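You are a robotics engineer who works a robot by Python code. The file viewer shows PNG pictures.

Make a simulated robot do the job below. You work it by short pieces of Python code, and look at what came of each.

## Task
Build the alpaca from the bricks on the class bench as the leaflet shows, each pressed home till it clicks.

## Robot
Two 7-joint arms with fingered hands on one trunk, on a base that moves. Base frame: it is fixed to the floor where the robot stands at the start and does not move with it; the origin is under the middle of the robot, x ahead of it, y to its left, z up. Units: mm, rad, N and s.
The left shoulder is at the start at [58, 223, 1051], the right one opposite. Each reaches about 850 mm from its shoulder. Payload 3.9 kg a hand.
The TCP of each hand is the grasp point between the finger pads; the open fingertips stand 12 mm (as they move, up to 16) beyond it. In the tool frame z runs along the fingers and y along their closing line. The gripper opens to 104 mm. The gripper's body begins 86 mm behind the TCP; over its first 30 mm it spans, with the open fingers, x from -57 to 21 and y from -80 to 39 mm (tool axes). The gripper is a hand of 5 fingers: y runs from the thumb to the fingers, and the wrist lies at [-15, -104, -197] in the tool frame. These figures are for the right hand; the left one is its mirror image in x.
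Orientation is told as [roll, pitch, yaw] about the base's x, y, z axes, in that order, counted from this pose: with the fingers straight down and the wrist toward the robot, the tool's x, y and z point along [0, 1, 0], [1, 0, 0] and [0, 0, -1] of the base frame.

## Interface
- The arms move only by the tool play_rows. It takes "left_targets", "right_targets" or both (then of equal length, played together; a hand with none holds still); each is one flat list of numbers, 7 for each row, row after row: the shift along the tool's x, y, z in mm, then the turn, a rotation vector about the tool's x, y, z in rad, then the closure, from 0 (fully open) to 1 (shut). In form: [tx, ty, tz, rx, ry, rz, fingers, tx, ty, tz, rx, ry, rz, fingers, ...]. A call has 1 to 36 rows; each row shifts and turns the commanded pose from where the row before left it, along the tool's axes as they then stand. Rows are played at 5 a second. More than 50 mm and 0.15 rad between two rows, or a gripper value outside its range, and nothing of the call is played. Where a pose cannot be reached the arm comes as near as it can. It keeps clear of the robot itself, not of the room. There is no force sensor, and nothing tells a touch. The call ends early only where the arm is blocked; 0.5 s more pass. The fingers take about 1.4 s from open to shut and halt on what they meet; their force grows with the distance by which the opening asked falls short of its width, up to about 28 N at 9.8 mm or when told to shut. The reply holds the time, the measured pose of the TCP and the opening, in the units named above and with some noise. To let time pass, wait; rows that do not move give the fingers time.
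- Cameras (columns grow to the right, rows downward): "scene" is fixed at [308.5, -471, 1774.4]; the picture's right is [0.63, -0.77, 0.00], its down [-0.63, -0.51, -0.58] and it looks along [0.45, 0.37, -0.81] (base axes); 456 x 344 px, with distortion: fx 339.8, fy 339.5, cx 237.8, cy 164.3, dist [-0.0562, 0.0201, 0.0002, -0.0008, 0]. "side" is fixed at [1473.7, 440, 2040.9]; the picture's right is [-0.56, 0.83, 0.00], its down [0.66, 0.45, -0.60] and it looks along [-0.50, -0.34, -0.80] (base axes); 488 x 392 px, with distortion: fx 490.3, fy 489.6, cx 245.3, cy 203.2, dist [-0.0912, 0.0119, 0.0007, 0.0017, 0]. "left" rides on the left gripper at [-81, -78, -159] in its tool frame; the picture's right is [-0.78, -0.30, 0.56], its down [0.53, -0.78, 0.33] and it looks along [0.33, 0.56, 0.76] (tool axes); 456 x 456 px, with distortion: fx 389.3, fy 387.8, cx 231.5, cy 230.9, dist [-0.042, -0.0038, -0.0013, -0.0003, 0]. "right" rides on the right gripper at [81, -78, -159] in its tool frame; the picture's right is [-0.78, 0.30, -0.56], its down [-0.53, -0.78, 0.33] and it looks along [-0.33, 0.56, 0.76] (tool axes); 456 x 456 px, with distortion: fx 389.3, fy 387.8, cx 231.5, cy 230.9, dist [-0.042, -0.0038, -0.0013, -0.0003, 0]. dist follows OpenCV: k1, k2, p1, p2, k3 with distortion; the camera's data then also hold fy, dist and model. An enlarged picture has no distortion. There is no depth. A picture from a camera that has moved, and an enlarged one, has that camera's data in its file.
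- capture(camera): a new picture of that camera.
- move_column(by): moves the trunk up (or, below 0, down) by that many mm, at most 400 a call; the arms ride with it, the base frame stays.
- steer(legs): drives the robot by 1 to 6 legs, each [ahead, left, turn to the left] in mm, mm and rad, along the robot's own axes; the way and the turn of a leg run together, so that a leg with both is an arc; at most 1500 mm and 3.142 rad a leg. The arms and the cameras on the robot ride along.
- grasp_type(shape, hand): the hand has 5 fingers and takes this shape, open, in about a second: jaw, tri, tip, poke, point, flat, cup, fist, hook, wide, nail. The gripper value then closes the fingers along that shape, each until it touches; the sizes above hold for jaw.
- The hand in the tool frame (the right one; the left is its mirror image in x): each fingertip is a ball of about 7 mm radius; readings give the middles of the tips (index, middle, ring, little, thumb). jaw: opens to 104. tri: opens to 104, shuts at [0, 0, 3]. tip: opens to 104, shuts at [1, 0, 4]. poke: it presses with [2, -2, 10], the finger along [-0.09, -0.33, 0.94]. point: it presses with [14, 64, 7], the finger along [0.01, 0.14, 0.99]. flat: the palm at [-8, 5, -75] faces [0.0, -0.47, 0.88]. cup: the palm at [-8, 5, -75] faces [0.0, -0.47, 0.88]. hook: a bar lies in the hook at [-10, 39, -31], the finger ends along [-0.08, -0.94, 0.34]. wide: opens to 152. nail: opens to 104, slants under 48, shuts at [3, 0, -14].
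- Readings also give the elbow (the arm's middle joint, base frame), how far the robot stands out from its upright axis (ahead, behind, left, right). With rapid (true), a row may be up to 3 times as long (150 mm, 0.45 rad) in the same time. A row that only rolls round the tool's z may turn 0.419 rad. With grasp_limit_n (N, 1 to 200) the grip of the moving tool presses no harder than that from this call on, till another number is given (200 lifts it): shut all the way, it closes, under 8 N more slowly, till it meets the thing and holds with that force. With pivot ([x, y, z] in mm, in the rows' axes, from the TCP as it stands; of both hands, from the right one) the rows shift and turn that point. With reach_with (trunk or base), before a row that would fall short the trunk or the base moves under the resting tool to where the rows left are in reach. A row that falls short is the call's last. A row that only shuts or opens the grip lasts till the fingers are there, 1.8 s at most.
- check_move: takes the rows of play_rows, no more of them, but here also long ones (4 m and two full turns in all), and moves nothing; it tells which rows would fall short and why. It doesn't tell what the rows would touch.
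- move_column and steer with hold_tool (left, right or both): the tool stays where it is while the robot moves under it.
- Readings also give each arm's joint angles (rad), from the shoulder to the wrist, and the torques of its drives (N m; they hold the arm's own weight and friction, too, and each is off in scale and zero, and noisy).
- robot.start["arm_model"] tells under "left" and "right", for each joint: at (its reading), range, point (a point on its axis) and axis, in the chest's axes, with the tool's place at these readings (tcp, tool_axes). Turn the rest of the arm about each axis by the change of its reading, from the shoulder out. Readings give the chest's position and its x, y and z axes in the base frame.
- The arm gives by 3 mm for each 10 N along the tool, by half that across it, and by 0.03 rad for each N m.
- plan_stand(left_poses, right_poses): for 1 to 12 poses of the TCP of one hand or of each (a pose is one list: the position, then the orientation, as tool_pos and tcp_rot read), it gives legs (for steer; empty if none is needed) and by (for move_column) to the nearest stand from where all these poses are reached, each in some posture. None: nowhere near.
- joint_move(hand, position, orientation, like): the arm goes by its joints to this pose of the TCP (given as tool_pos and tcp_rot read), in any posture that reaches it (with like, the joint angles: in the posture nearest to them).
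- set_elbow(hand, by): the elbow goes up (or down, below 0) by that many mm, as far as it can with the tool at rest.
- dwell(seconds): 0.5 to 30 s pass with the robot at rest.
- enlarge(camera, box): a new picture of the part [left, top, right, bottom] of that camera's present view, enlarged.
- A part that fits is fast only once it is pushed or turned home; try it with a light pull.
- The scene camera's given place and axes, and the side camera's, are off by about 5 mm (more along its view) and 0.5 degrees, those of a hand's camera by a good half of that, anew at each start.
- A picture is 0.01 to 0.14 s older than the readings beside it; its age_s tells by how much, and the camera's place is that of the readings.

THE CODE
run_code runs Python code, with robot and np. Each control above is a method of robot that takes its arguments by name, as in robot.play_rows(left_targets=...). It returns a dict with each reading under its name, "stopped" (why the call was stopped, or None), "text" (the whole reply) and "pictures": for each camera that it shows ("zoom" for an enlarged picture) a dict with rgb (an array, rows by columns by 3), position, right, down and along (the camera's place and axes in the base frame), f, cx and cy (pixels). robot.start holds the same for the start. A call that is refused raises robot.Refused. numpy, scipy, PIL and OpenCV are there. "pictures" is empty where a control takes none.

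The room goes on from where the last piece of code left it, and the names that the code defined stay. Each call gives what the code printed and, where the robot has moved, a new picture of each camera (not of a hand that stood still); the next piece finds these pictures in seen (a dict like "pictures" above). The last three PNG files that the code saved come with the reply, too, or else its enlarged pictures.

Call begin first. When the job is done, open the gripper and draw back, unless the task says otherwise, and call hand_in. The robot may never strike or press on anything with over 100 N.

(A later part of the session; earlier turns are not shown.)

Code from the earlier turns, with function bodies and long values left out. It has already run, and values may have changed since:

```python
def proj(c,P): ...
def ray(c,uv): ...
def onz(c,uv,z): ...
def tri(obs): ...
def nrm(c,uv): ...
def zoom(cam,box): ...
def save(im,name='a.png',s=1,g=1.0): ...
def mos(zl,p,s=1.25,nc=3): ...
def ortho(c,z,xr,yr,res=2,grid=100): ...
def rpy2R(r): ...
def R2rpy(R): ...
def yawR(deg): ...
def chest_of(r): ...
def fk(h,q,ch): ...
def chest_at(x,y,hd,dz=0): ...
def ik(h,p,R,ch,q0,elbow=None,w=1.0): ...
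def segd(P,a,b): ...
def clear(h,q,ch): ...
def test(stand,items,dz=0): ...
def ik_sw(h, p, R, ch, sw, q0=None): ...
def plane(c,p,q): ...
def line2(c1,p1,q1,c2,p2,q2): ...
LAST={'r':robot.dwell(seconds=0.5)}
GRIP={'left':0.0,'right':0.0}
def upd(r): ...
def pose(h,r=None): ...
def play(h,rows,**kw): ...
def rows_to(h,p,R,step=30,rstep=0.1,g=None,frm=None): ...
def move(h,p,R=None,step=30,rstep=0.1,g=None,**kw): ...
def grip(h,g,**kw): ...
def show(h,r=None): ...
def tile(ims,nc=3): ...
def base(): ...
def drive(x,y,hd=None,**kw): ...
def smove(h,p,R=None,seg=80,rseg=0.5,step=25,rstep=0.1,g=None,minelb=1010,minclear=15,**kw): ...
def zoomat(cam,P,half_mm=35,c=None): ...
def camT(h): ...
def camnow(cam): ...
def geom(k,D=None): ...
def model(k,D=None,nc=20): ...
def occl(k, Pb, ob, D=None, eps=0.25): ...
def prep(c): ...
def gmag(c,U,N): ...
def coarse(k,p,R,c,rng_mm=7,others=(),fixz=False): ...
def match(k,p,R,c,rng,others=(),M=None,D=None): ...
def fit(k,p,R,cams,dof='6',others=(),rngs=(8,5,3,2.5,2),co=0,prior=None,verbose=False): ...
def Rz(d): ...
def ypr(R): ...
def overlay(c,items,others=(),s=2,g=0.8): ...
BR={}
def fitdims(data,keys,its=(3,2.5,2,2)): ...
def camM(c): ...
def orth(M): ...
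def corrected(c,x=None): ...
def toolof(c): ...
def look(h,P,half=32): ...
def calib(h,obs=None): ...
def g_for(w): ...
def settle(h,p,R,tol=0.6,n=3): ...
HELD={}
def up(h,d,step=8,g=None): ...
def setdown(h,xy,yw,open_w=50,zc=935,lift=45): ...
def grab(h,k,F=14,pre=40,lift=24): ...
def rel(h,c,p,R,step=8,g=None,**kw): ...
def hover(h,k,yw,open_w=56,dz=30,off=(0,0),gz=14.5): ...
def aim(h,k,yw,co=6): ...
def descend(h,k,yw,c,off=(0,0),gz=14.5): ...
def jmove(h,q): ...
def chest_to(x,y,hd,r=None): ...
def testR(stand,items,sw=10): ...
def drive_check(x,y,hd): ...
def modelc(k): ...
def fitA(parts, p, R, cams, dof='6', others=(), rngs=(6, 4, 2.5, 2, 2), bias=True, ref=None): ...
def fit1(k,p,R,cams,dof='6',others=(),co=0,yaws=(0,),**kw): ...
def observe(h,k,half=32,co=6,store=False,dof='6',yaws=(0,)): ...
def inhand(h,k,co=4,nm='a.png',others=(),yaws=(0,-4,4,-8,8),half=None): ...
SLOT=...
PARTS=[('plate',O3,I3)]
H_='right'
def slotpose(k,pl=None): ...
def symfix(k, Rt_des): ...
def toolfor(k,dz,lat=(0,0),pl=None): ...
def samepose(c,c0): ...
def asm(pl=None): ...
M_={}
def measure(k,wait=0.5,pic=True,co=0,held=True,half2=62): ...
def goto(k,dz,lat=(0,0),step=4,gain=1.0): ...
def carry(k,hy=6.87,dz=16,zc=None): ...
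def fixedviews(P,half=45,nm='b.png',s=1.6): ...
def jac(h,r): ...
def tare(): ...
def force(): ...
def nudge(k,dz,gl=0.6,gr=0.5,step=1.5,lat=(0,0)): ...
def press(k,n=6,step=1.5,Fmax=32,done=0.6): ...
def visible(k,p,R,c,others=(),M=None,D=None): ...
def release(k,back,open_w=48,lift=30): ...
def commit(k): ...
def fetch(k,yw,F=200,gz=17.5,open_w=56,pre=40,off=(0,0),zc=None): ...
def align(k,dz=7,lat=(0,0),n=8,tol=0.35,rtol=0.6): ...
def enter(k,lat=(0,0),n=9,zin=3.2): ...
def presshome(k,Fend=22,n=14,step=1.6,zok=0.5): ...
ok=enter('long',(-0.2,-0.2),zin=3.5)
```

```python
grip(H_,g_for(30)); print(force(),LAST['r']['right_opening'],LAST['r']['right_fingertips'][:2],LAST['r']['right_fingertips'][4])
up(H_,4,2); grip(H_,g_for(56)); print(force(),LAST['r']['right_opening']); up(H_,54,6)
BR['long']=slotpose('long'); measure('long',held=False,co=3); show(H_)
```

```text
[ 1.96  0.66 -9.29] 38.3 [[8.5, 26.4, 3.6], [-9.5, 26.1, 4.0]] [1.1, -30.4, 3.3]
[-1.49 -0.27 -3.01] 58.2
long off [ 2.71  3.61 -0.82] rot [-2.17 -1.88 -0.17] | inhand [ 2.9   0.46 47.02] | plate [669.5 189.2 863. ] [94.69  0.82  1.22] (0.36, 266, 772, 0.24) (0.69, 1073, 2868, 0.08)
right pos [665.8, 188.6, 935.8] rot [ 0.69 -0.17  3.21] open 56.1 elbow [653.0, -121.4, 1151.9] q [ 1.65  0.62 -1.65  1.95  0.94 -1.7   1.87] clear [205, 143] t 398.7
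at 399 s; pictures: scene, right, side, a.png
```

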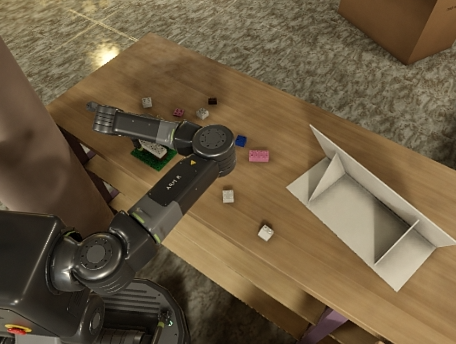

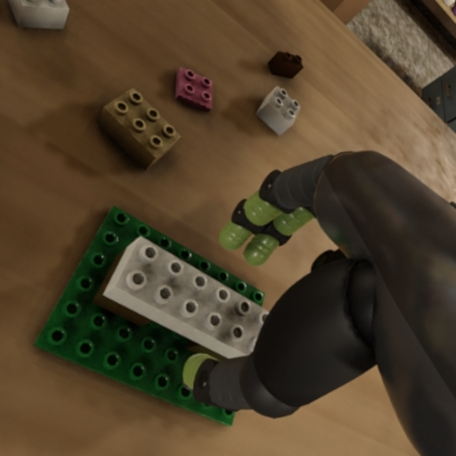

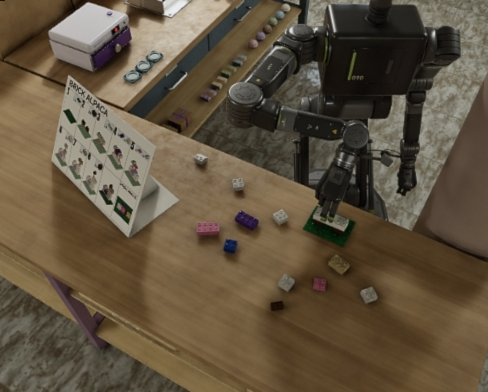

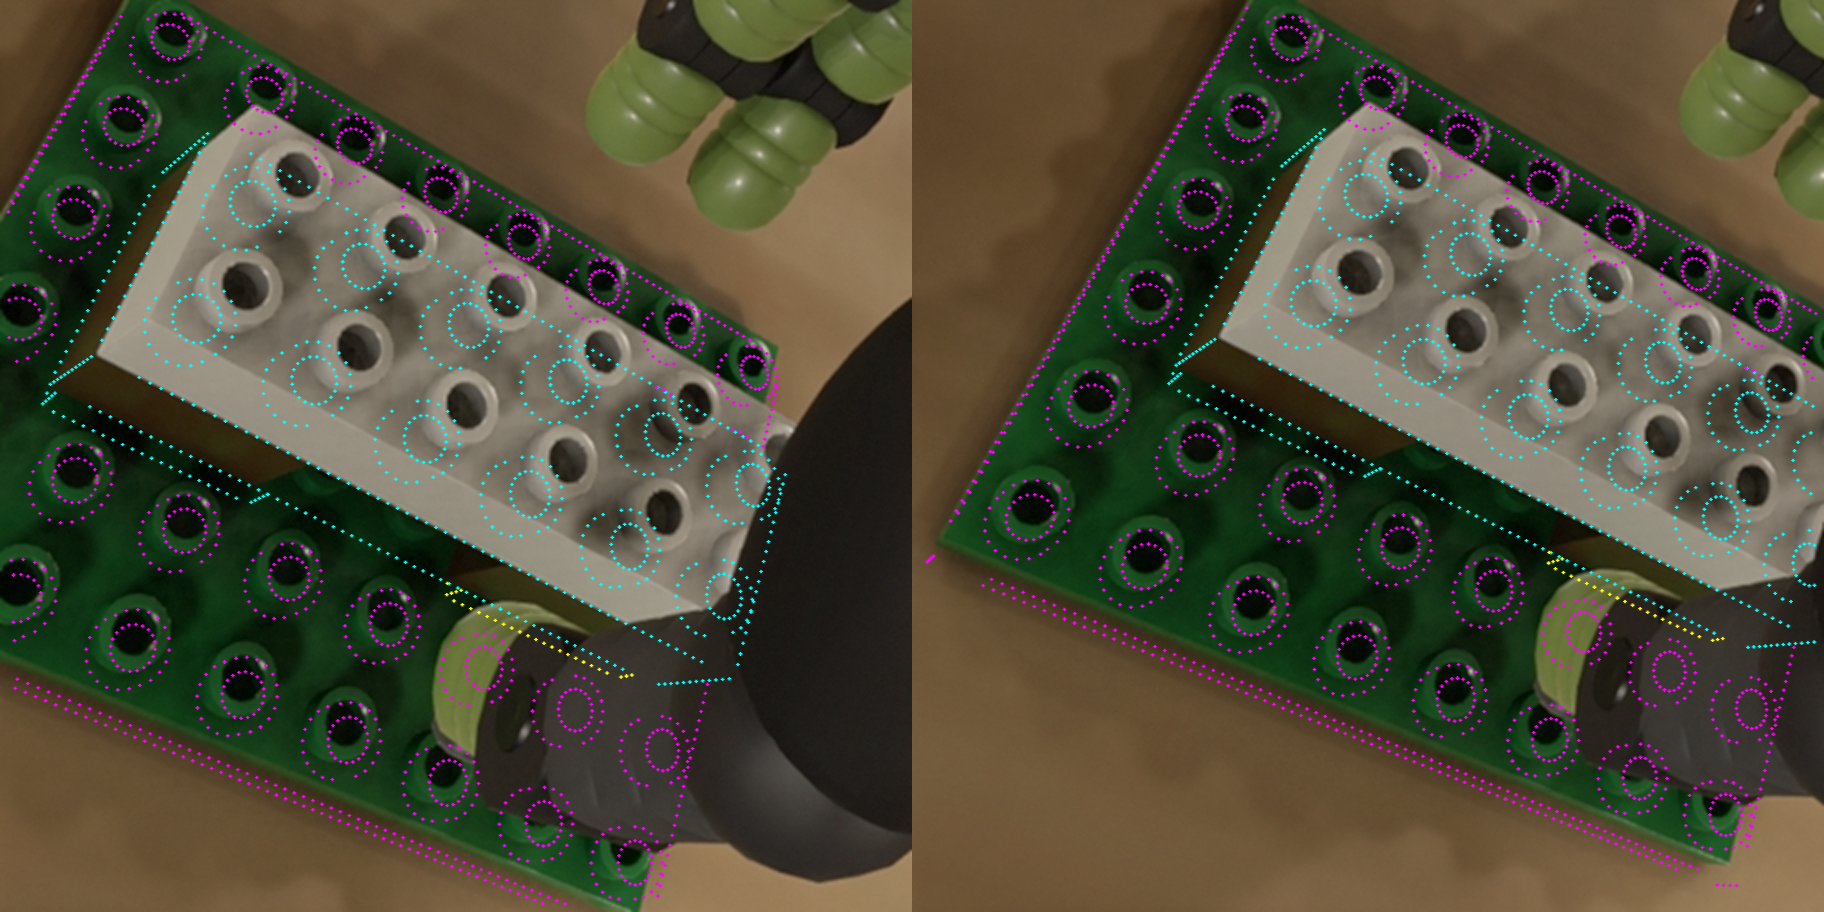

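```python
def findplate(rng=10,extra=(),yaws=(0,-2,2,-4,4)):
    upd(robot.dwell(seconds=0.5)); pp,Rp=BR['plate']; c=look(H_,pp+[0,0,15],85); best=None
    for y in yaws:
        R1=Rz(y)@Rp; oth=[(k,pp+R1@o,R1@Ro) for k,o,Ro in PARTS[1:]]+list(extra)
        p1=coarse('plate',pp,R1,c,rng,oth,fixz=True)
        o=fitA(PARTS,p1,R1,c,'4',extra,rngs=(4,3,2),bias=False)
        if best is None or o[2][1]>best[2][1]: best=o
    p,R,q=fitA(PARTS,best[0],best[1],c,'6',extra,rngs=(2.5,2,2)); print('plate',p,ypr(R),q)
    BR['plate']=(p,Rz(ypr(R)[0])); save(overlay(c,asm((p,R)),extra),'b.png'); return c
commit('long'); findplate(); PARTS.pop()
BR['long']=slotpose('long'); measure('long',held=False,co=2)
```

```text
plate [672.02 189.91 861.46] [94.87  0.04 -0.06] (0.38, 1352, 2474, 0.07)
long off [-0.72 -0.43  0.88] rot [-0.42 -1.36 -0.25] | inhand [-0.33  6.69 46.69] | plate [672.04 189.95 861.54] [94.88 -0.05 -0.11] (0.18, 571, 773, 0.11) (0.3, 2004, 3041, 0.05)
at 400 s; pictures: scene, side, b.png, a.png
```

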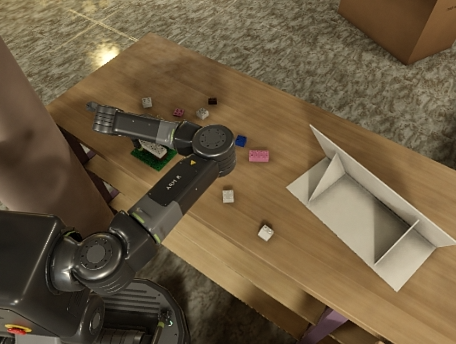

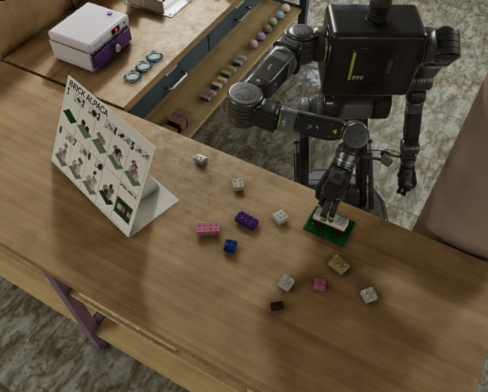

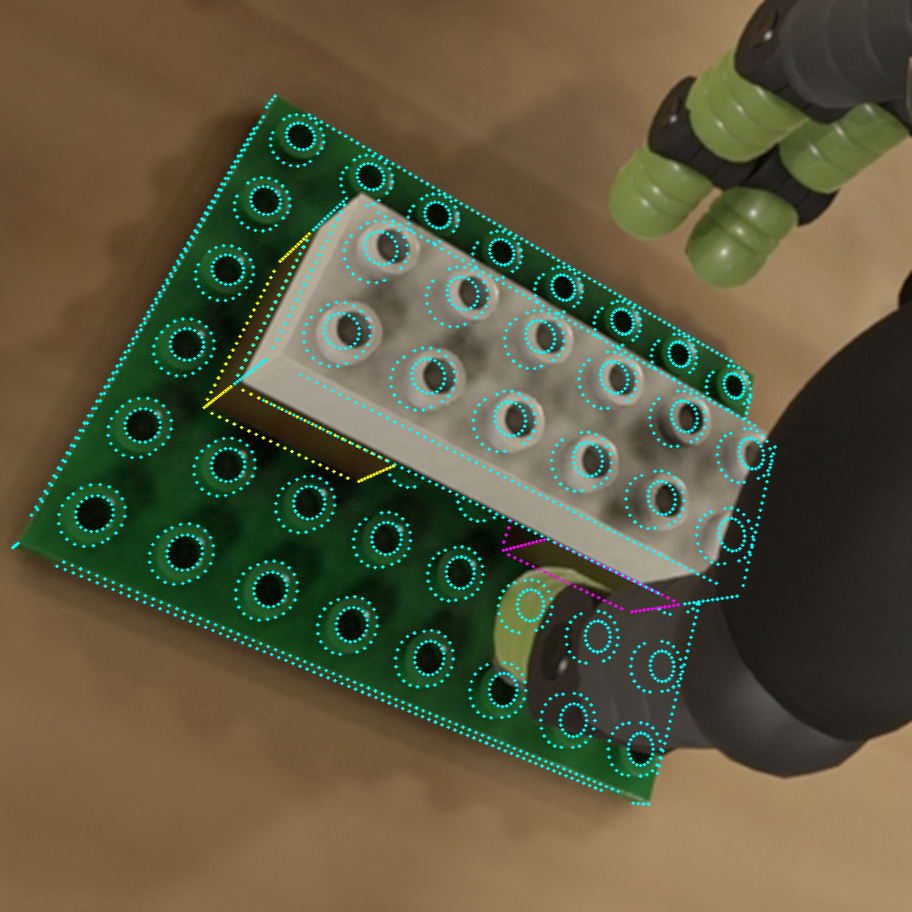

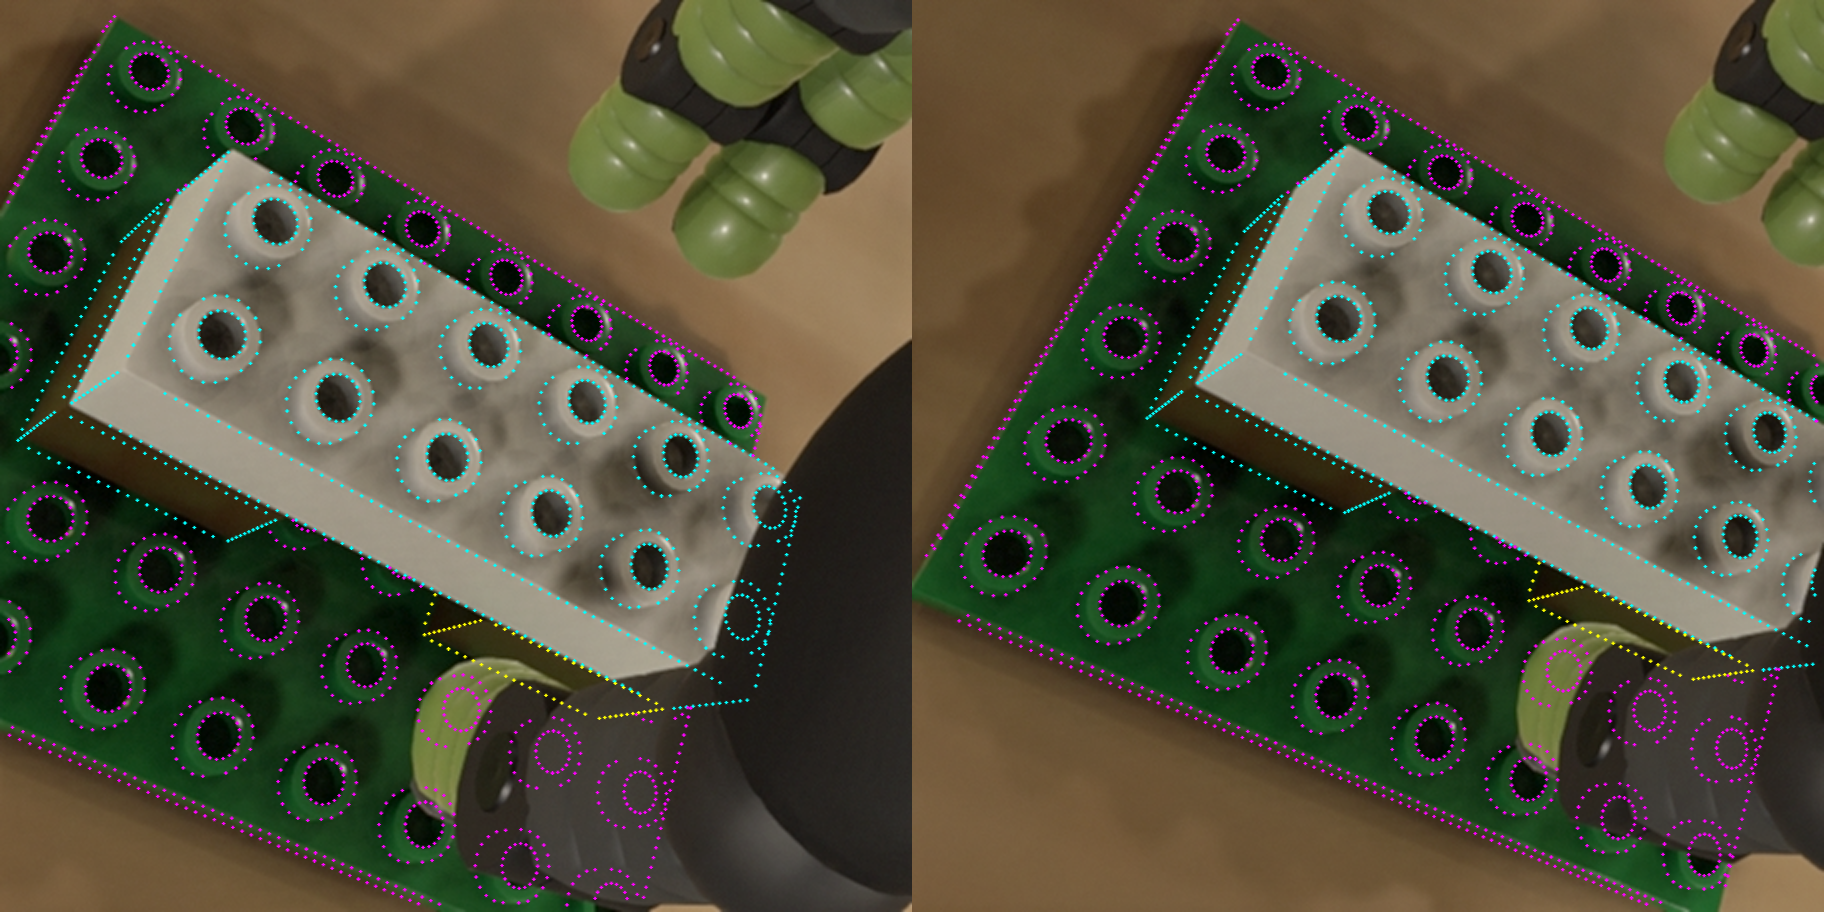

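```python
up(H_,20,10); r=upd(robot.grasp_type(shape='poke',hand=H_)); GRIP[H_]=0.0; print(r['right_fingertips'],r['right_opening'])
pp,Rp=BR['plate']; Rt=yawR(5)
TIP=np.array([2,-2,10.])
smove(H_,pp+Rp@[32,0,44.8+14]-Rt@TIP,Rt,step=10)
BR['long']=slotpose('long'); measure('long',held=False,co=2); show(H_); print(LAST['r']['right_fingertips'])
cs=fixedviews(pp+[0,0,40],70)
```

```text
[[2.3, 5.7, 3.8], [-9.3, -3.4, -45.0], [-25.5, -7.5, -52.2], [-38.8, -8.7, -57.1], [9.5, 1.7, -38.8]] 0.0
long off [-0.97 -0.42  0.86] rot [-0.28 -1.34 -0.34] | inhand [-31.53  -1.3   41.34] | plate [671.6  190.23 862.54] [94.94  0.19 -0.19] (0.27, 258, 761, 0.34) (0.31, 2001, 3095, 0.04)
right pos [670.6, 220.3, 929.3] rot [-0.06 -0.06  4.87] open 0.0 elbow [651.3, -93.4, 1148.8] q [ 1.64  0.53 -1.66  1.83  0.93 -1.66  1.82] clear [220, 121] t 404.3
[[1.8, 1.7, 3.0], [-9.4, -4.5, -46.9], [-24.7, -7.0, -54.8], [-36.9, -9.0, -62.3], [6.2, -2.6, -40.6]]
at 404 s; pictures: scene, right, side, a.png, b.png
```

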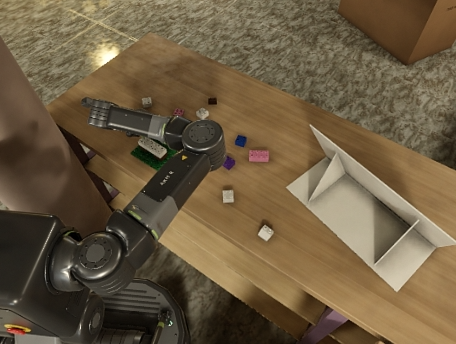

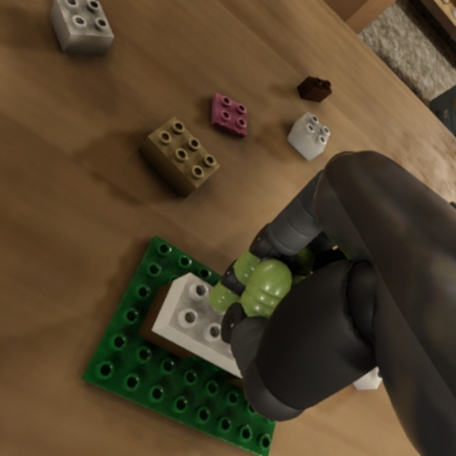

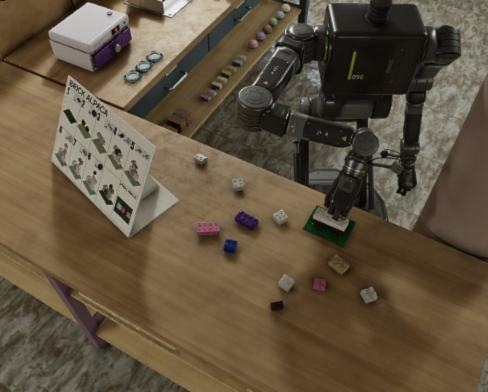

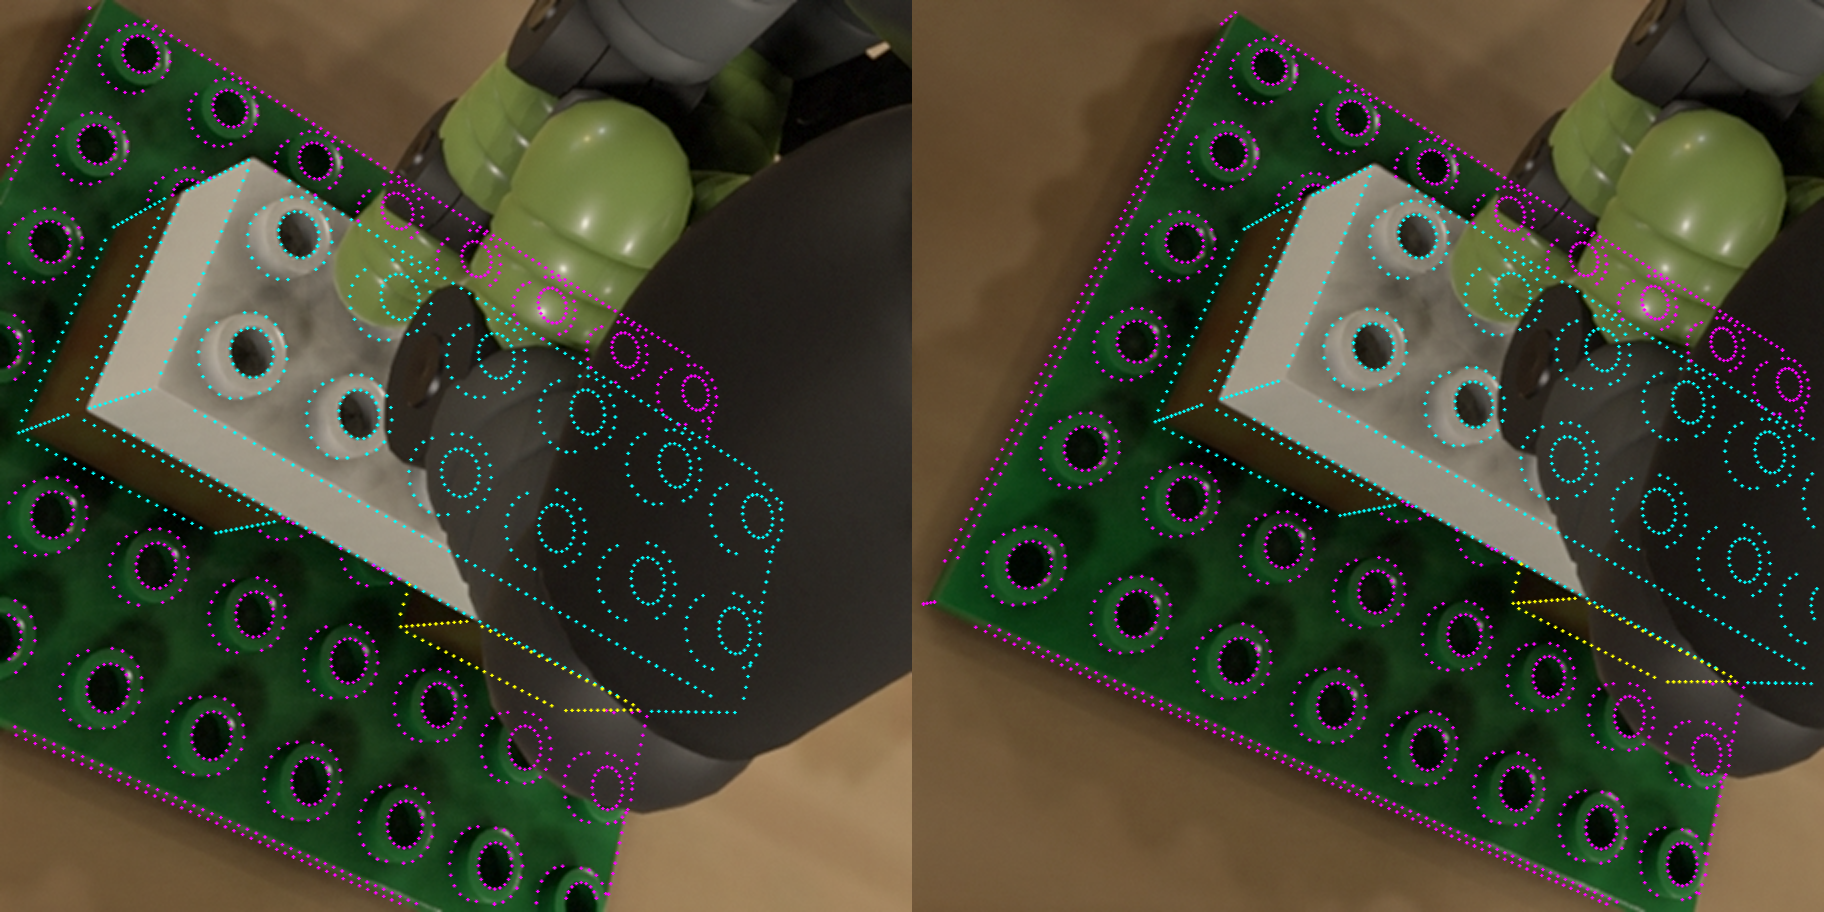

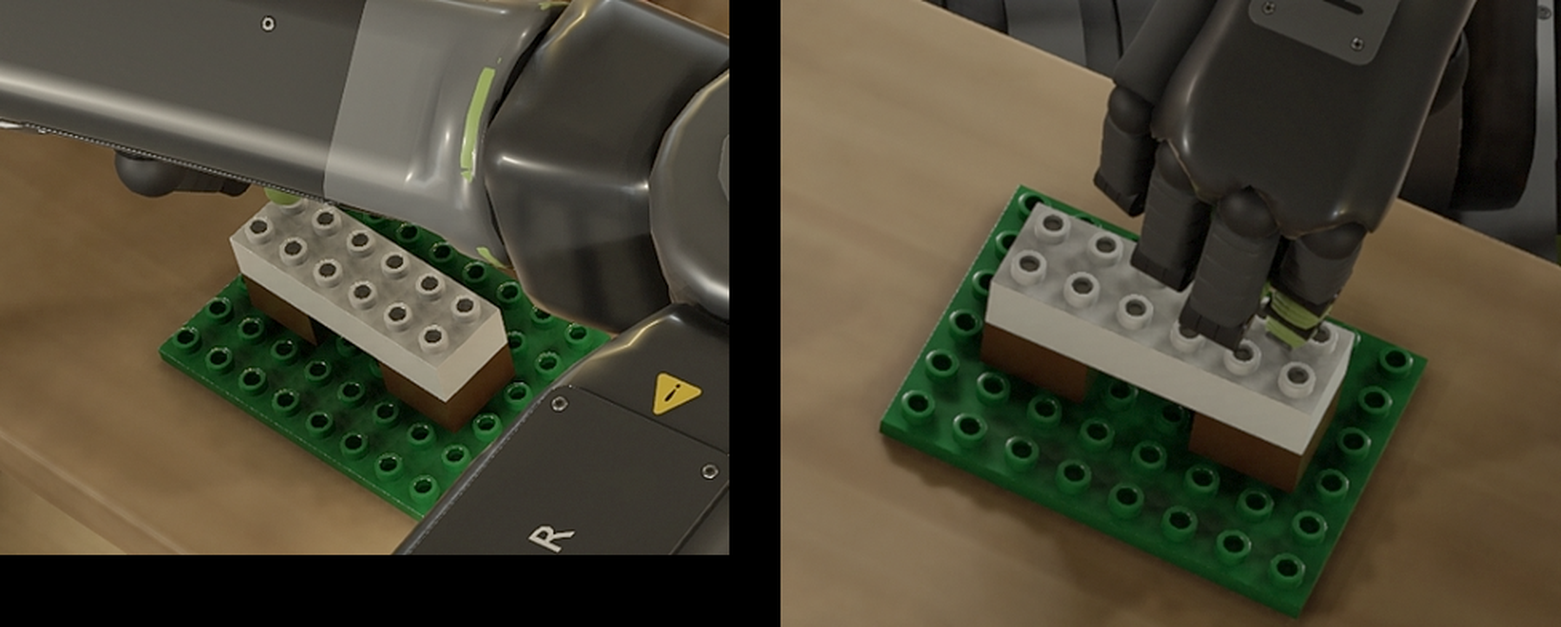

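```python
def poke(k,xy,ztop,Fend=26,n=16,step=1.6,z0=5):
    BR[k]=M_['b'] if M_.get('k')==k else slotpose(k)
    for it in range(2):
        measure(k,held=False,pic=False,co=2)
        ball=np.array(LAST['r'][H_+'_fingertips'][0]); pt,Rt=M_['tool']; pp,Rp=M_['pl']
        tgt=pp+Rp@[xy[0],xy[1],ztop+7+(z0+6 if it==0 else z0)]-Rt@ball
        play(H_,rows_to(H_,tgt,Rt,8,frm=(pt,Rt)))
    measure(k,held=False,pic=False,co=2); tare(); tot=0
    for i in range(n):
        up(H_,-step,step+.1); tot+=step; d,rv=measure(k,held=False,pic=False); F=force(); ball=np.array(LAST['r'][H_+'_fingertips'][0])
        pt,Rt=M_['tool']; pp,Rp=M_['pl']; print('   tot %.1f'%tot,'F',F,'ball',ball,'in plate',Rp.T@(pt+Rt@ball-pp))
        if -F[2]>Fend or abs(rv[:2]).max()>5 or np.linalg.norm(ball-[2,0,3])>12: break
    it=[(k,*M_['b'])]+asm(M_['pl']);save(tile([overlay(M_['c1'],it),overlay(M_['c2'],it)],2),'a.png')
    return tot
tot=poke('long',(32,0),44.8+2,Fend=24)
```

```text
long off [-0.89 -0.32  1.12] rot [-0.19 -1.26 -0.34] | inhand [-31.37  -1.46  41.12] | plate [671.63 190.29 862.52] [94.95  0.17 -0.2 ] (0.24, 251, 761, 0.35) (0.3, 1990, 3095, 0.04)
long off [-1.15 -0.67  0.38] rot [-0.28 -1.31 -0.3 ] | inhand [-32.    3.1  42.7] | plate [671.67 191.15 862.04] [94.89  0.16 -0.08] (0.25, 249, 761, 0.32) (0.3, 1905, 3087, 0.04)
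long off [-0.66 -0.17  1.37] rot [-0.2  -1.4  -0.31] | inhand [-31.91   2.59  34.65] | plate [671.64 190.23 861.52] [94.9   0.14 -0.09] (0.33, 226, 761, 0.37) (0.32, 1820, 3064, 0.04)
long off [-0.71 -0.24  1.14] rot [-0.29 -1.46 -0.32] | inhand [-31.3    2.01  33.71] | plate [672.68 191.2  861.79] [95.04  0.08 -0.18] (0.37, 219, 761, 0.4) (0.31, 1812, 3043, 0.04)
   tot 1.6 F [ 0.16  0.11 -0.42] ball [1.8 1.7 3. ] in plate [32.28  0.03 57.57]
long off [-0.61 -0.12  1.62] rot [-0.34 -1.29 -0.29] | inhand [-30.29   1.96  32.  ] | plate [672.57 190.73 861.27] [94.89  0.07 -0.04] (0.27, 233, 761, 0.36) (0.32, 1853, 3057, 0.04)
   tot 3.2 F [ 0.29  0.15 -0.77] ball [1.8 1.7 3. ] in plate [31.37  0.1  56.36]
long off [-0.72 -0.22  1.46] rot [-0.35 -1.29 -0.33] | inhand [-30.83   1.98  29.86] | plate [672.76 191.09 862.45] [94.92  0.17 -0.13] (0.41, 217, 760, 0.38) (0.32, 1810, 3060, 0.04)
   tot 4.8 F [-0.01  0.16 -0.36] ball [1.8 1.7 3. ] in plate [31.8   0.01 54.05]
long off [-0.73 -0.21  1.41] rot [-0.11 -1.25 -0.32] | inhand [-30.79   1.92  29.27] | plate [670.74 190.44 861.99] [94.91  0.18 -0.04] (0.33, 210, 761, 0.33) (0.3, 1827, 3040, 0.04)
   tot 6.4 F [-0.34  0.52 -1.55] ball [1.8 1.7 3. ] in plate [31.76 -0.01 53.4 ]
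long off [-0.71 -0.18  1.58] rot [-0.32 -1.15 -0.28] | inhand [-30.59   1.28  28.76] | plate [670.81 190.41 861.95] [94.89  0.23 -0.05] (0.34, 218, 761, 0.36) (0.32, 1822, 3075, 0.04)
   tot 8.0 F [-0.17 -0.12 -4.06] ball [2.9 0.8 2.6] in plate [32.62  0.34 53.56]
long off [-0.48  0.04  2.03] rot [-0.21 -1.2  -0.26] | inhand [-30.33   0.45  28.13] | plate [670.83 189.7  861.82] [94.82  0.15 -0.03] (0.38, 218, 761, 0.41) (0.31, 1841, 3086, 0.04)
   tot 9.6 F [ 0.08  1.18 -6.28] ball [2.9 0.8 2.6] in plate [32.6  -0.28 53.36]
long off [-0.69 -0.21  1.23] rot [ 0.02 -1.39 -0.27] | inhand [-30.62   1.25  28.47] | plate [671.08 189.75 861.8 ] [94.83  0.18 -0.08] (0.35, 222, 761, 0.35) (0.3, 1811, 3066, 0.04)
   tot 11.2 F [-0.44  0.39 -6.93] ball [2.6 0.2 3.1] in plate [32.33  0.89 52.45]
long off [-0.59 -1.09 -0.59] rot [ 1.71  0.1  -0.11] | inhand [-31.76   2.01  29.06] | plate [672.7  190.05 860.5 ] [94.87  0.12 -0.06] (0.41, 224, 764, 0.39) (0.33, 1854, 3065, 0.04)
   tot 12.8 F [ -0.74  -0.15 -10.24] ball [2.8 1.2 3.5] in plate [33.75 -0.16 50.87]
long off [-0.27 -0.73  0.3 ] rot [ 1.62  0.21 -0.07] | inhand [-31.38   1.5   27.82] | plate [671.57 191.91 861.69] [94.91  0.18 -0.13] (0.35, 196, 764, 0.39) (0.31, 1867, 3045, 0.04)
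   tot 14.4 F [ -0.9   -0.24 -12.41] ball [ 2.3 -0.4  3.6] in plate [33.14  1.31 50.49]
long off [-0.07 -0.15  0.28] rot [ 0.05  0.43 -0.03] | inhand [-31.18   0.24  27.38] | plate [671.7  191.88 861.92] [94.92  0.15 -0.13] (0.32, 210, 762, 0.35) (0.31, 1978, 3069, 0.04)
   tot 16.0 F [ -2.16  -0.04 -15.79] ball [ 2.3 -0.4  3.6] in plate [33.1   0.64 50.08]
long off [-0.23 -0.34 -0.11] rot [0.06 0.36 0.01] | inhand [-31.24   0.23  27.  ] | plate [672.67 190.79 862.13] [94.96  0.14 -0.18] (0.33, 223, 762, 0.38) (0.3, 2007, 3094, 0.04)
   tot 17.6 F [ -0.11   0.92 -17.24] ball [ 3.5 -0.8  2.1] in plate [34.2   0.87 50.82]
long off [-0.26 -0.4  -0.34] rot [ 0.14  0.3  -0.02] | inhand [-31.51   0.94  27.92] | plate [672.52 190.05 862.79] [94.92  0.13 -0.07] (0.37, 223, 763, 0.33) (0.29, 1948, 3052, 0.04)
   tot 19.2 F [  0.46   1.48 -20.29] ball [ 1.4 -0.1  3.6] in plate [32.31  0.87 50.03]
long off [-0.09 -0.15  0.25] rot [ 0.06  0.45 -0.03] | inhand [-31.29   0.08  27.16] | plate [672.58 190.07 862.75] [94.91  0.14 -0.08] (0.32, 211, 763, 0.33) (0.3, 1947, 3039, 0.04)
   tot 20.8 F [  0.78   2.44 -23.49] ball [ 2.2 -1.5  2.9] in plate [33.03  1.7  50.6 ]
long off [-0.15 -0.21  0.09] rot [ 0.19  0.44 -0.03] | inhand [-31.12  -1.23  26.84] | plate [672.66 190.81 863.  ] [94.88  0.17 -0.13] (0.39, 221, 762, 0.34) (0.3, 1992, 3034, 0.04)
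   tot 22.4 F [ -0.43   2.4  -25.66] ball [ 2.7 -0.5  2. ] in plate [33.22 -0.73 51.15]
at 422 s; pictures: scene, right, side, a.png
```

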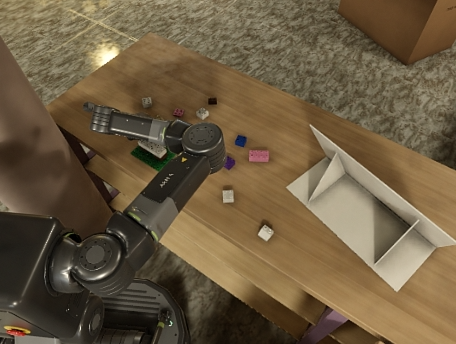

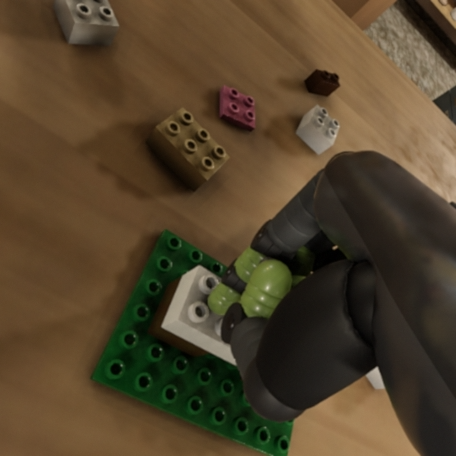

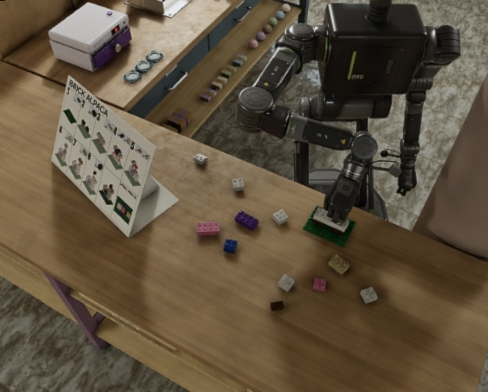

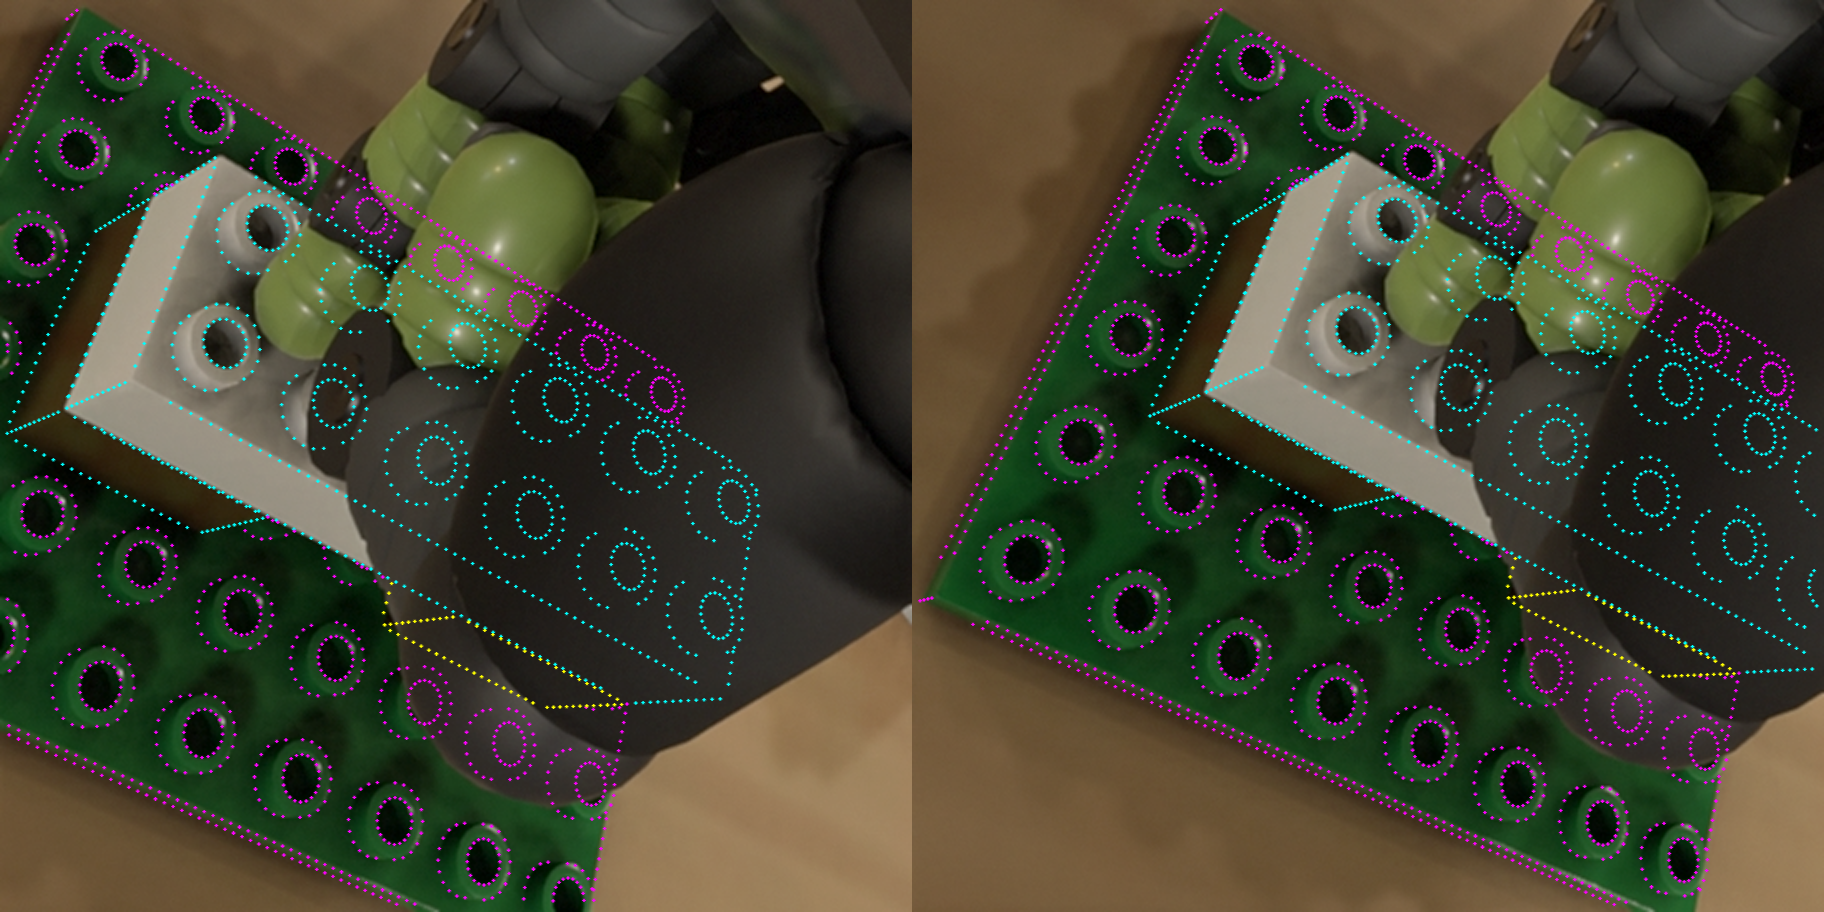

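```python
up(H_,34,4)
BR['plate']=(np.array([*M_['pl'][0][:2],861.7]),Rz(ypr(M_['pl'][1])[0]))
tot=poke('long',(-32,0),44.8,Fend=24,step=2.0)
up(H_,45,4); BR['long']=slotpose('long'); measure('long',held=False,co=2)
```

```text
long off [-0.34 -0.36 -0.2 ] rot [-0.05  0.48 -0.11] | inhand [-30.79   0.46  48.36] | plate [672.31 189.68 861.76] [94.83  0.07 -0.16] (0.27, 266, 764, 0.3) (0.29, 2147, 3132, 0.04)
long off [ 0.04 -0.36  0.02] rot [-0.22  0.13  0.05] | inhand [35.    2.33 41.13] | plate [671.71 190.97 862.68] [94.87 -0.01 -0.15] (0.16, 569, 741, 0.09) (0.29, 2326, 2769, 0.04)
long off [ 0.06 -0.37 -0.03] rot [-0.25  0.05  0.06] | inhand [34.    2.07 33.23] | plate [673.35 190.99 861.95] [94.95  0.12 -0.14] (0.21, 555, 743, 0.09) (0.29, 2364, 2784, 0.04)
long off [ 0.08 -0.36 -0.04] rot [-0.26 -0.03  0.1 ] | inhand [33.66  1.19 31.07] | plate [671.72 190.2  862.14] [94.89  0.12 -0.02] (0.19, 565, 741, 0.09) (0.31, 2307, 2730, 0.04)
   tot 2.0 F [-0.13  0.01  0.29] ball [1.8 1.2 2.7] in plate [-31.89  -0.45  53.82]
long off [ 0.02 -0.38 -0.07] rot [-0.22  0.03  0.09] | inhand [32.92  1.81 29.01] | plate [671.62 190.95 861.89] [94.91  0.11 -0.17] (0.2, 543, 742, 0.09) (0.31, 2333, 2779, 0.04)
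   tot 4.0 F [-0.16  0.15 -0.15] ball [ 2.3 -1.4  2.4] in plate [-30.71   2.74  52.01]
long off [ 0.04 -0.35 -0.04] rot [-0.21  0.02  0.07] | inhand [32.52  1.71 28.58] | plate [672.29 191.52 861.21] [94.76  0.11 -0.15] (0.2, 536, 742, 0.09) (0.3, 2348, 2786, 0.04)
   tot 6.0 F [ 0.27  0.63 -3.46] ball [2.2 0.2 3. ] in plate [-30.43   1.01  50.98]
long off [ 0.02 -0.39 -0.1 ] rot [-0.23  0.04  0.07] | inhand [32.59  0.51 27.84] | plate [671.31 190.55 862.35] [94.65  0.17 -0.1 ] (0.19, 542, 741, 0.09) (0.3, 2357, 2804, 0.04)
   tot 8.0 F [ 0.37  2.43 -7.42] ball [ 2.8 -2.1  2. ] in plate [-29.95   2.14  51.14]
long off [ 0.02 -0.46 -0.15] rot [ 0.07 -0.28  0.11] | inhand [32.52  0.76 28.28] | plate [672.8  190.   863.03] [94.78  0.23 -0.15] (0.18, 535, 745, 0.09) (0.3, 2300, 2820, 0.04)
   tot 10.0 F [  1.68   2.44 -10.52] ball [ 1.7 -1.1  2.9] in plate [-31.02   1.34  50.57]
long off [-0.01 -0.51 -0.22] rot [ 0.13 -0.24  0.09] | inhand [32.41  1.26 28.67] | plate [670.78 191.41 861.62] [94.78  0.2  -0.14] (0.2, 547, 743, 0.09) (0.29, 2219, 2763, 0.04)
   tot 12.0 F [  2.58   2.24 -13.8 ] ball [ 2.3 -0.3  3.1] in plate [-30.4    1.02  50.61]
long off [-0.01 -0.49 -0.22] rot [ 0.09 -0.29  0.09] | inhand [32.41  0.95 28.64] | plate [672.79 191.35 862.16] [94.74  0.13 -0.17] (0.18, 534, 742, 0.09) (0.28, 2276, 2811, 0.04)
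   tot 14.0 F [  1.42   2.9  -17.34] ball [ 2.3 -0.6  2.3] in plate [-30.47   1.15  51.31]
long off [ 0.   -0.46 -0.24] rot [ 0.07 -0.31  0.11] | inhand [32.44  0.55 28.55] | plate [671.56 190.45 862.07] [94.72  0.19 -0.2 ] (0.19, 537, 741, 0.09) (0.3, 2240, 2757, 0.04)
   tot 16.0 F [  1.38   2.62 -20.32] ball [ 1.9 -1.1  2.8] in plate [-30.92   1.32  50.64]
long off [-0.01 -0.49 -0.27] rot [ 0.07 -0.31  0.11] | inhand [32.37  0.59 28.66] | plate [671.91 190.41 861.92] [94.72  0.21 -0.24] (0.19, 542, 742, 0.09) (0.28, 2296, 2819, 0.03)
   tot 18.0 F [  2.47   4.02 -24.44] ball [ 1.9 -0.1  2.8] in plate [-30.91   0.34  50.67]
long off [-0.02 -0.38 -0.11] rot [ 0.05 -0.28  0.1 ] | inhand [33.07  4.76 59.41] | plate [676.06 190.83 862.32] [95.51  0.12 -0.12] (0.18, 626, 772, 0.08) (0.29, 2456, 3001, 0.04)
at 442 s; pictures: scene, right, side, a.png
```

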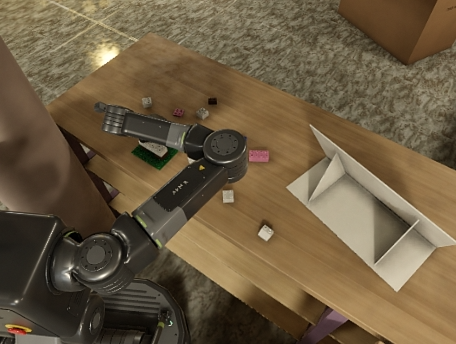

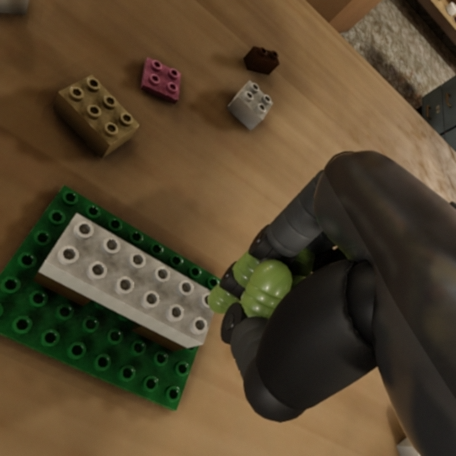

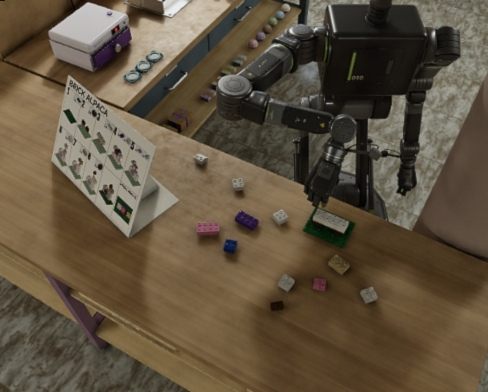

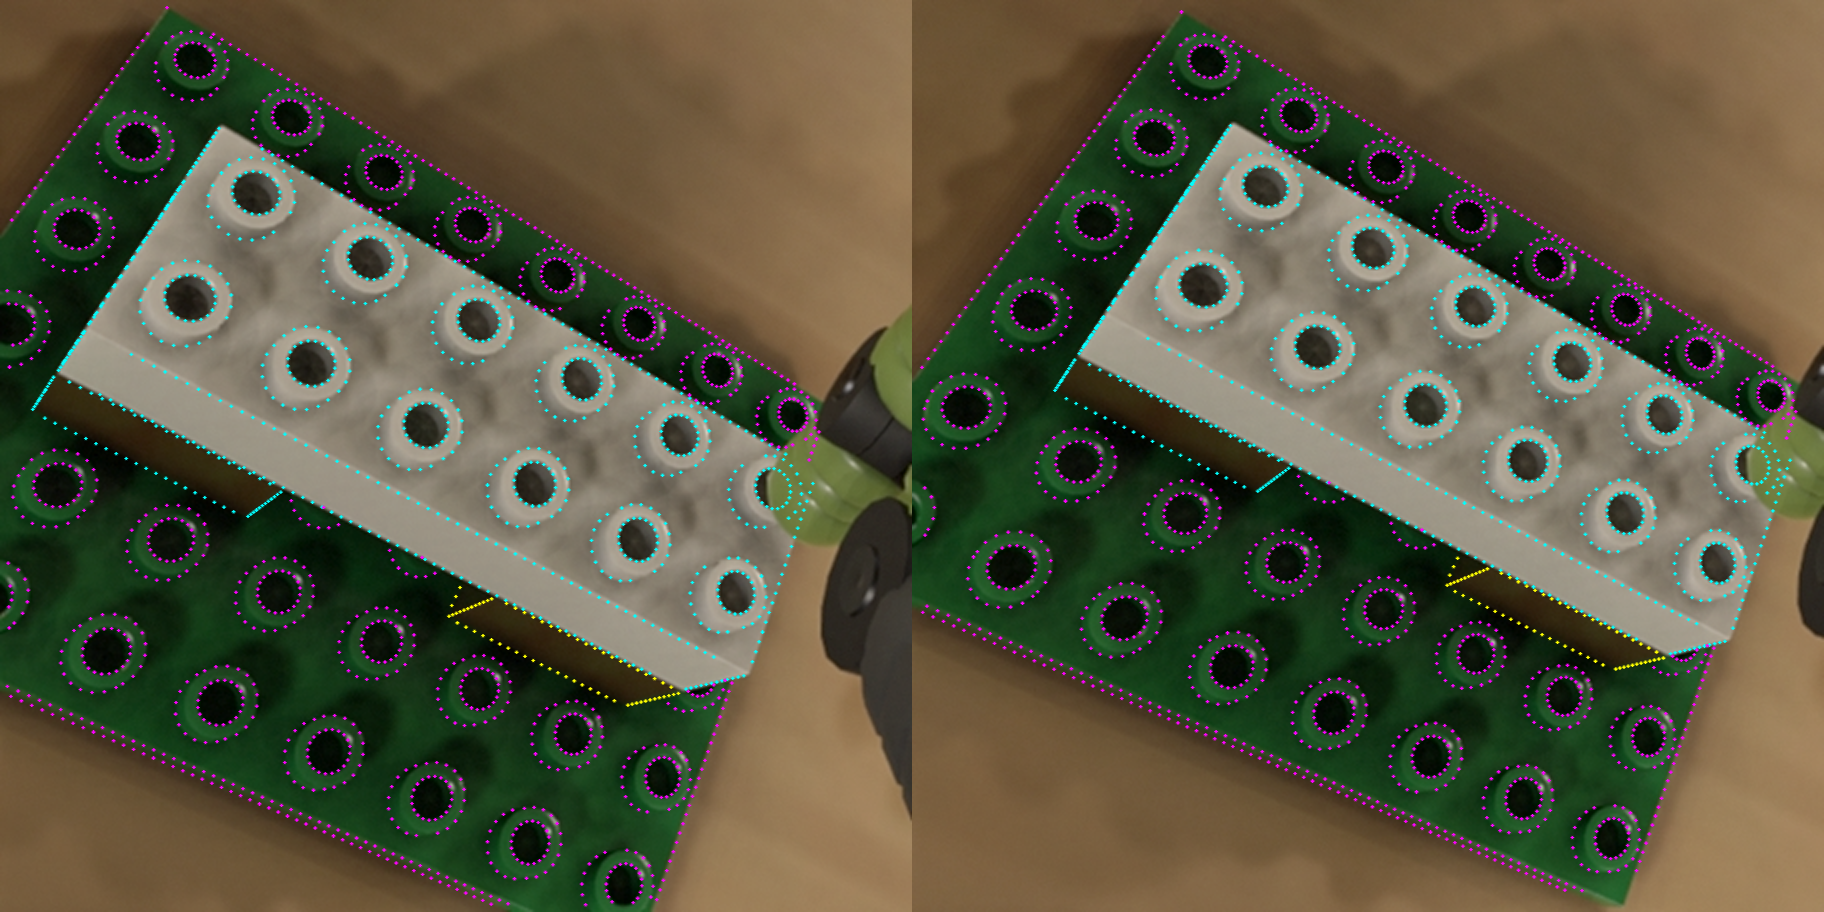

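```python
def keep_plate(): BR['plate']=(np.array([*M_['pl'][0][:2],861.8]),Rz(ypr(M_['pl'][1])[0]))
keep_plate(); commit('long')
SLOT.update(wB=(-32,44.8,0),wA=(32,44.8,0),wD=(-32,64,0),wC=(-32,83.2,0))
def presshome(k,Fend=19,n=16,step=1.6,zok=0.4,slip=3.0):
    tot=0;z0=HELD[H_][1][2]
    for i in range(n):
        nudge(k,-step,0,0);tot+=step;keep_plate();d,rv=measure(k,pic=False);F=force();print('   tot %.1f'%tot,'F',F,'open',LAST['r'][H_+'_opening'])
        if abs(rv[:2]).max()>5 or -F[2]>Fend or z0-HELD[H_][1][2]>slip or M_['q1'][1]<0.35*M_['q1'][2]: break
    it=[(k,*M_['b'])]+asm(M_['pl']);save(tile([overlay(M_['c1'],it),overlay(M_['c2'],it)],2),'a.png')
    return bool(d[2]<zok and abs(rv[:2]).max()<1),float(-F[2])
def release(k,open_w=50,lift=30,Fleave=3):
    F=-force()[2]; up(H_,max((F-Fleave)/2.0,0.5),2); print('F',force()); measure(k,pic=False); keep_plate()
    grip(H_,g_for(open_w)); up(H_,lift,6)
    BR[k]=slotpose(k); out=measure(k,held=False,co=3); keep_plate(); return out
r=upd(robot.grasp_type(shape='tri',hand=H_)); GRIP[H_]=0.0
fetch('wB',-22)
carry('wB',hy=5.5); measure('wB',co=3)
print(align('wB',7,(-0.15,-0.3),tol=0.5)); measure('wB')
```

```text
wB [731.77  58.93 860.59] [68.17  0.    0.  ] (0.25, 273, 320, 0.2)
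  wB [731.46  58.47 861.33] [68.09  0.    0.  ] (0.29, 279, 320, 0.19)
 rest [-0.08 -0.11 -5.76]
right pos [731.7, 58.0, 878.3] rot [ -0.29  -0.29 -22.06] open 55.2 elbow [646.9, -209.8, 1132.2] q [ 1.57  0.89 -1.72  1.96  0.89 -1.73  2.07] clear [184, 286] t 449.6
opening 27.3 [[8.1, 19.4, 3.9], [-9.4, 20.2, 3.6], [-24.0, -6.9, -58.1], [-35.7, -7.6, -64.3], [0.0, -21.3, 2.0]]
 held wB tool [-1.02  0.32 16.09] world [731.51  58.65 884.88] [66.38  0.71 -0.47] (0.32, 215, 320, 0.19)
right pos [678.2, 158.8, 939.6] rot [0.69 0.34 7.33] open 22.5 elbow [648.6, -164.3, 1158.1] q [ 1.68  0.75 -1.66  2.02  0.95 -1.62  1.76] clear [191, 180] t 457.6
wB off [-2.64  2.03 15.56] rot [-0.06 -0.07  5.21] | inhand [-1.74 -0.   16.25] | plate [675.84 191.42 862.57] [95.46 -0.06  0.22] (0.27, 224, 321, 0.17) (0.33, 1858, 2328, 0.04)
wB off [ 2.67 -0.4   5.91] rot [-0.36 -0.03 -2.95] | inhand [-0.73  0.06 16.4 ] | plate [675.41 193.17 862.08] [95.49 -0.01  0.19] (0.23, 225, 320, 0.17) (0.33, 1831, 2360, 0.04)
wB off [-0.93 -0.7   7.03] rot [-0.26  0.13 -1.02] | inhand [-0.76  0.01 16.37] | plate [677.12 192.46 862.67] [95.53 -0.02  0.3 ] (0.21, 223, 320, 0.16) (0.31, 1810, 2280, 0.04)
wB off [ 0.05 -0.83  6.76] rot [ 0.19  0.33 -0.4 ] | inhand [-0.7   0.02 16.4 ] | plate [676.23 192.58 861.77] [95.44  0.04  0.17] (0.24, 229, 320, 0.17) (0.32, 1848, 2346, 0.04)
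wB off [0.04 0.06 7.62] rot [ 0.28 -0.27  0.58] | inhand [-0.52  0.09 16.5 ] | plate [677.22 191.74 862.85] [95.53  0.12  0.13] (0.24, 226, 320, 0.17) (0.32, 1805, 2261, 0.04)
True
wB off [0.07 0.09 7.75] rot [ 0.3  -0.24  0.55] | inhand [-0.45  0.01 16.36] | plate [677.25 191.78 862.87] [95.53  0.1   0.13] (0.23, 222, 320, 0.17) (0.31, 1825, 2262, 0.04)
at 463 s; pictures: scene, right, side, a.png
```

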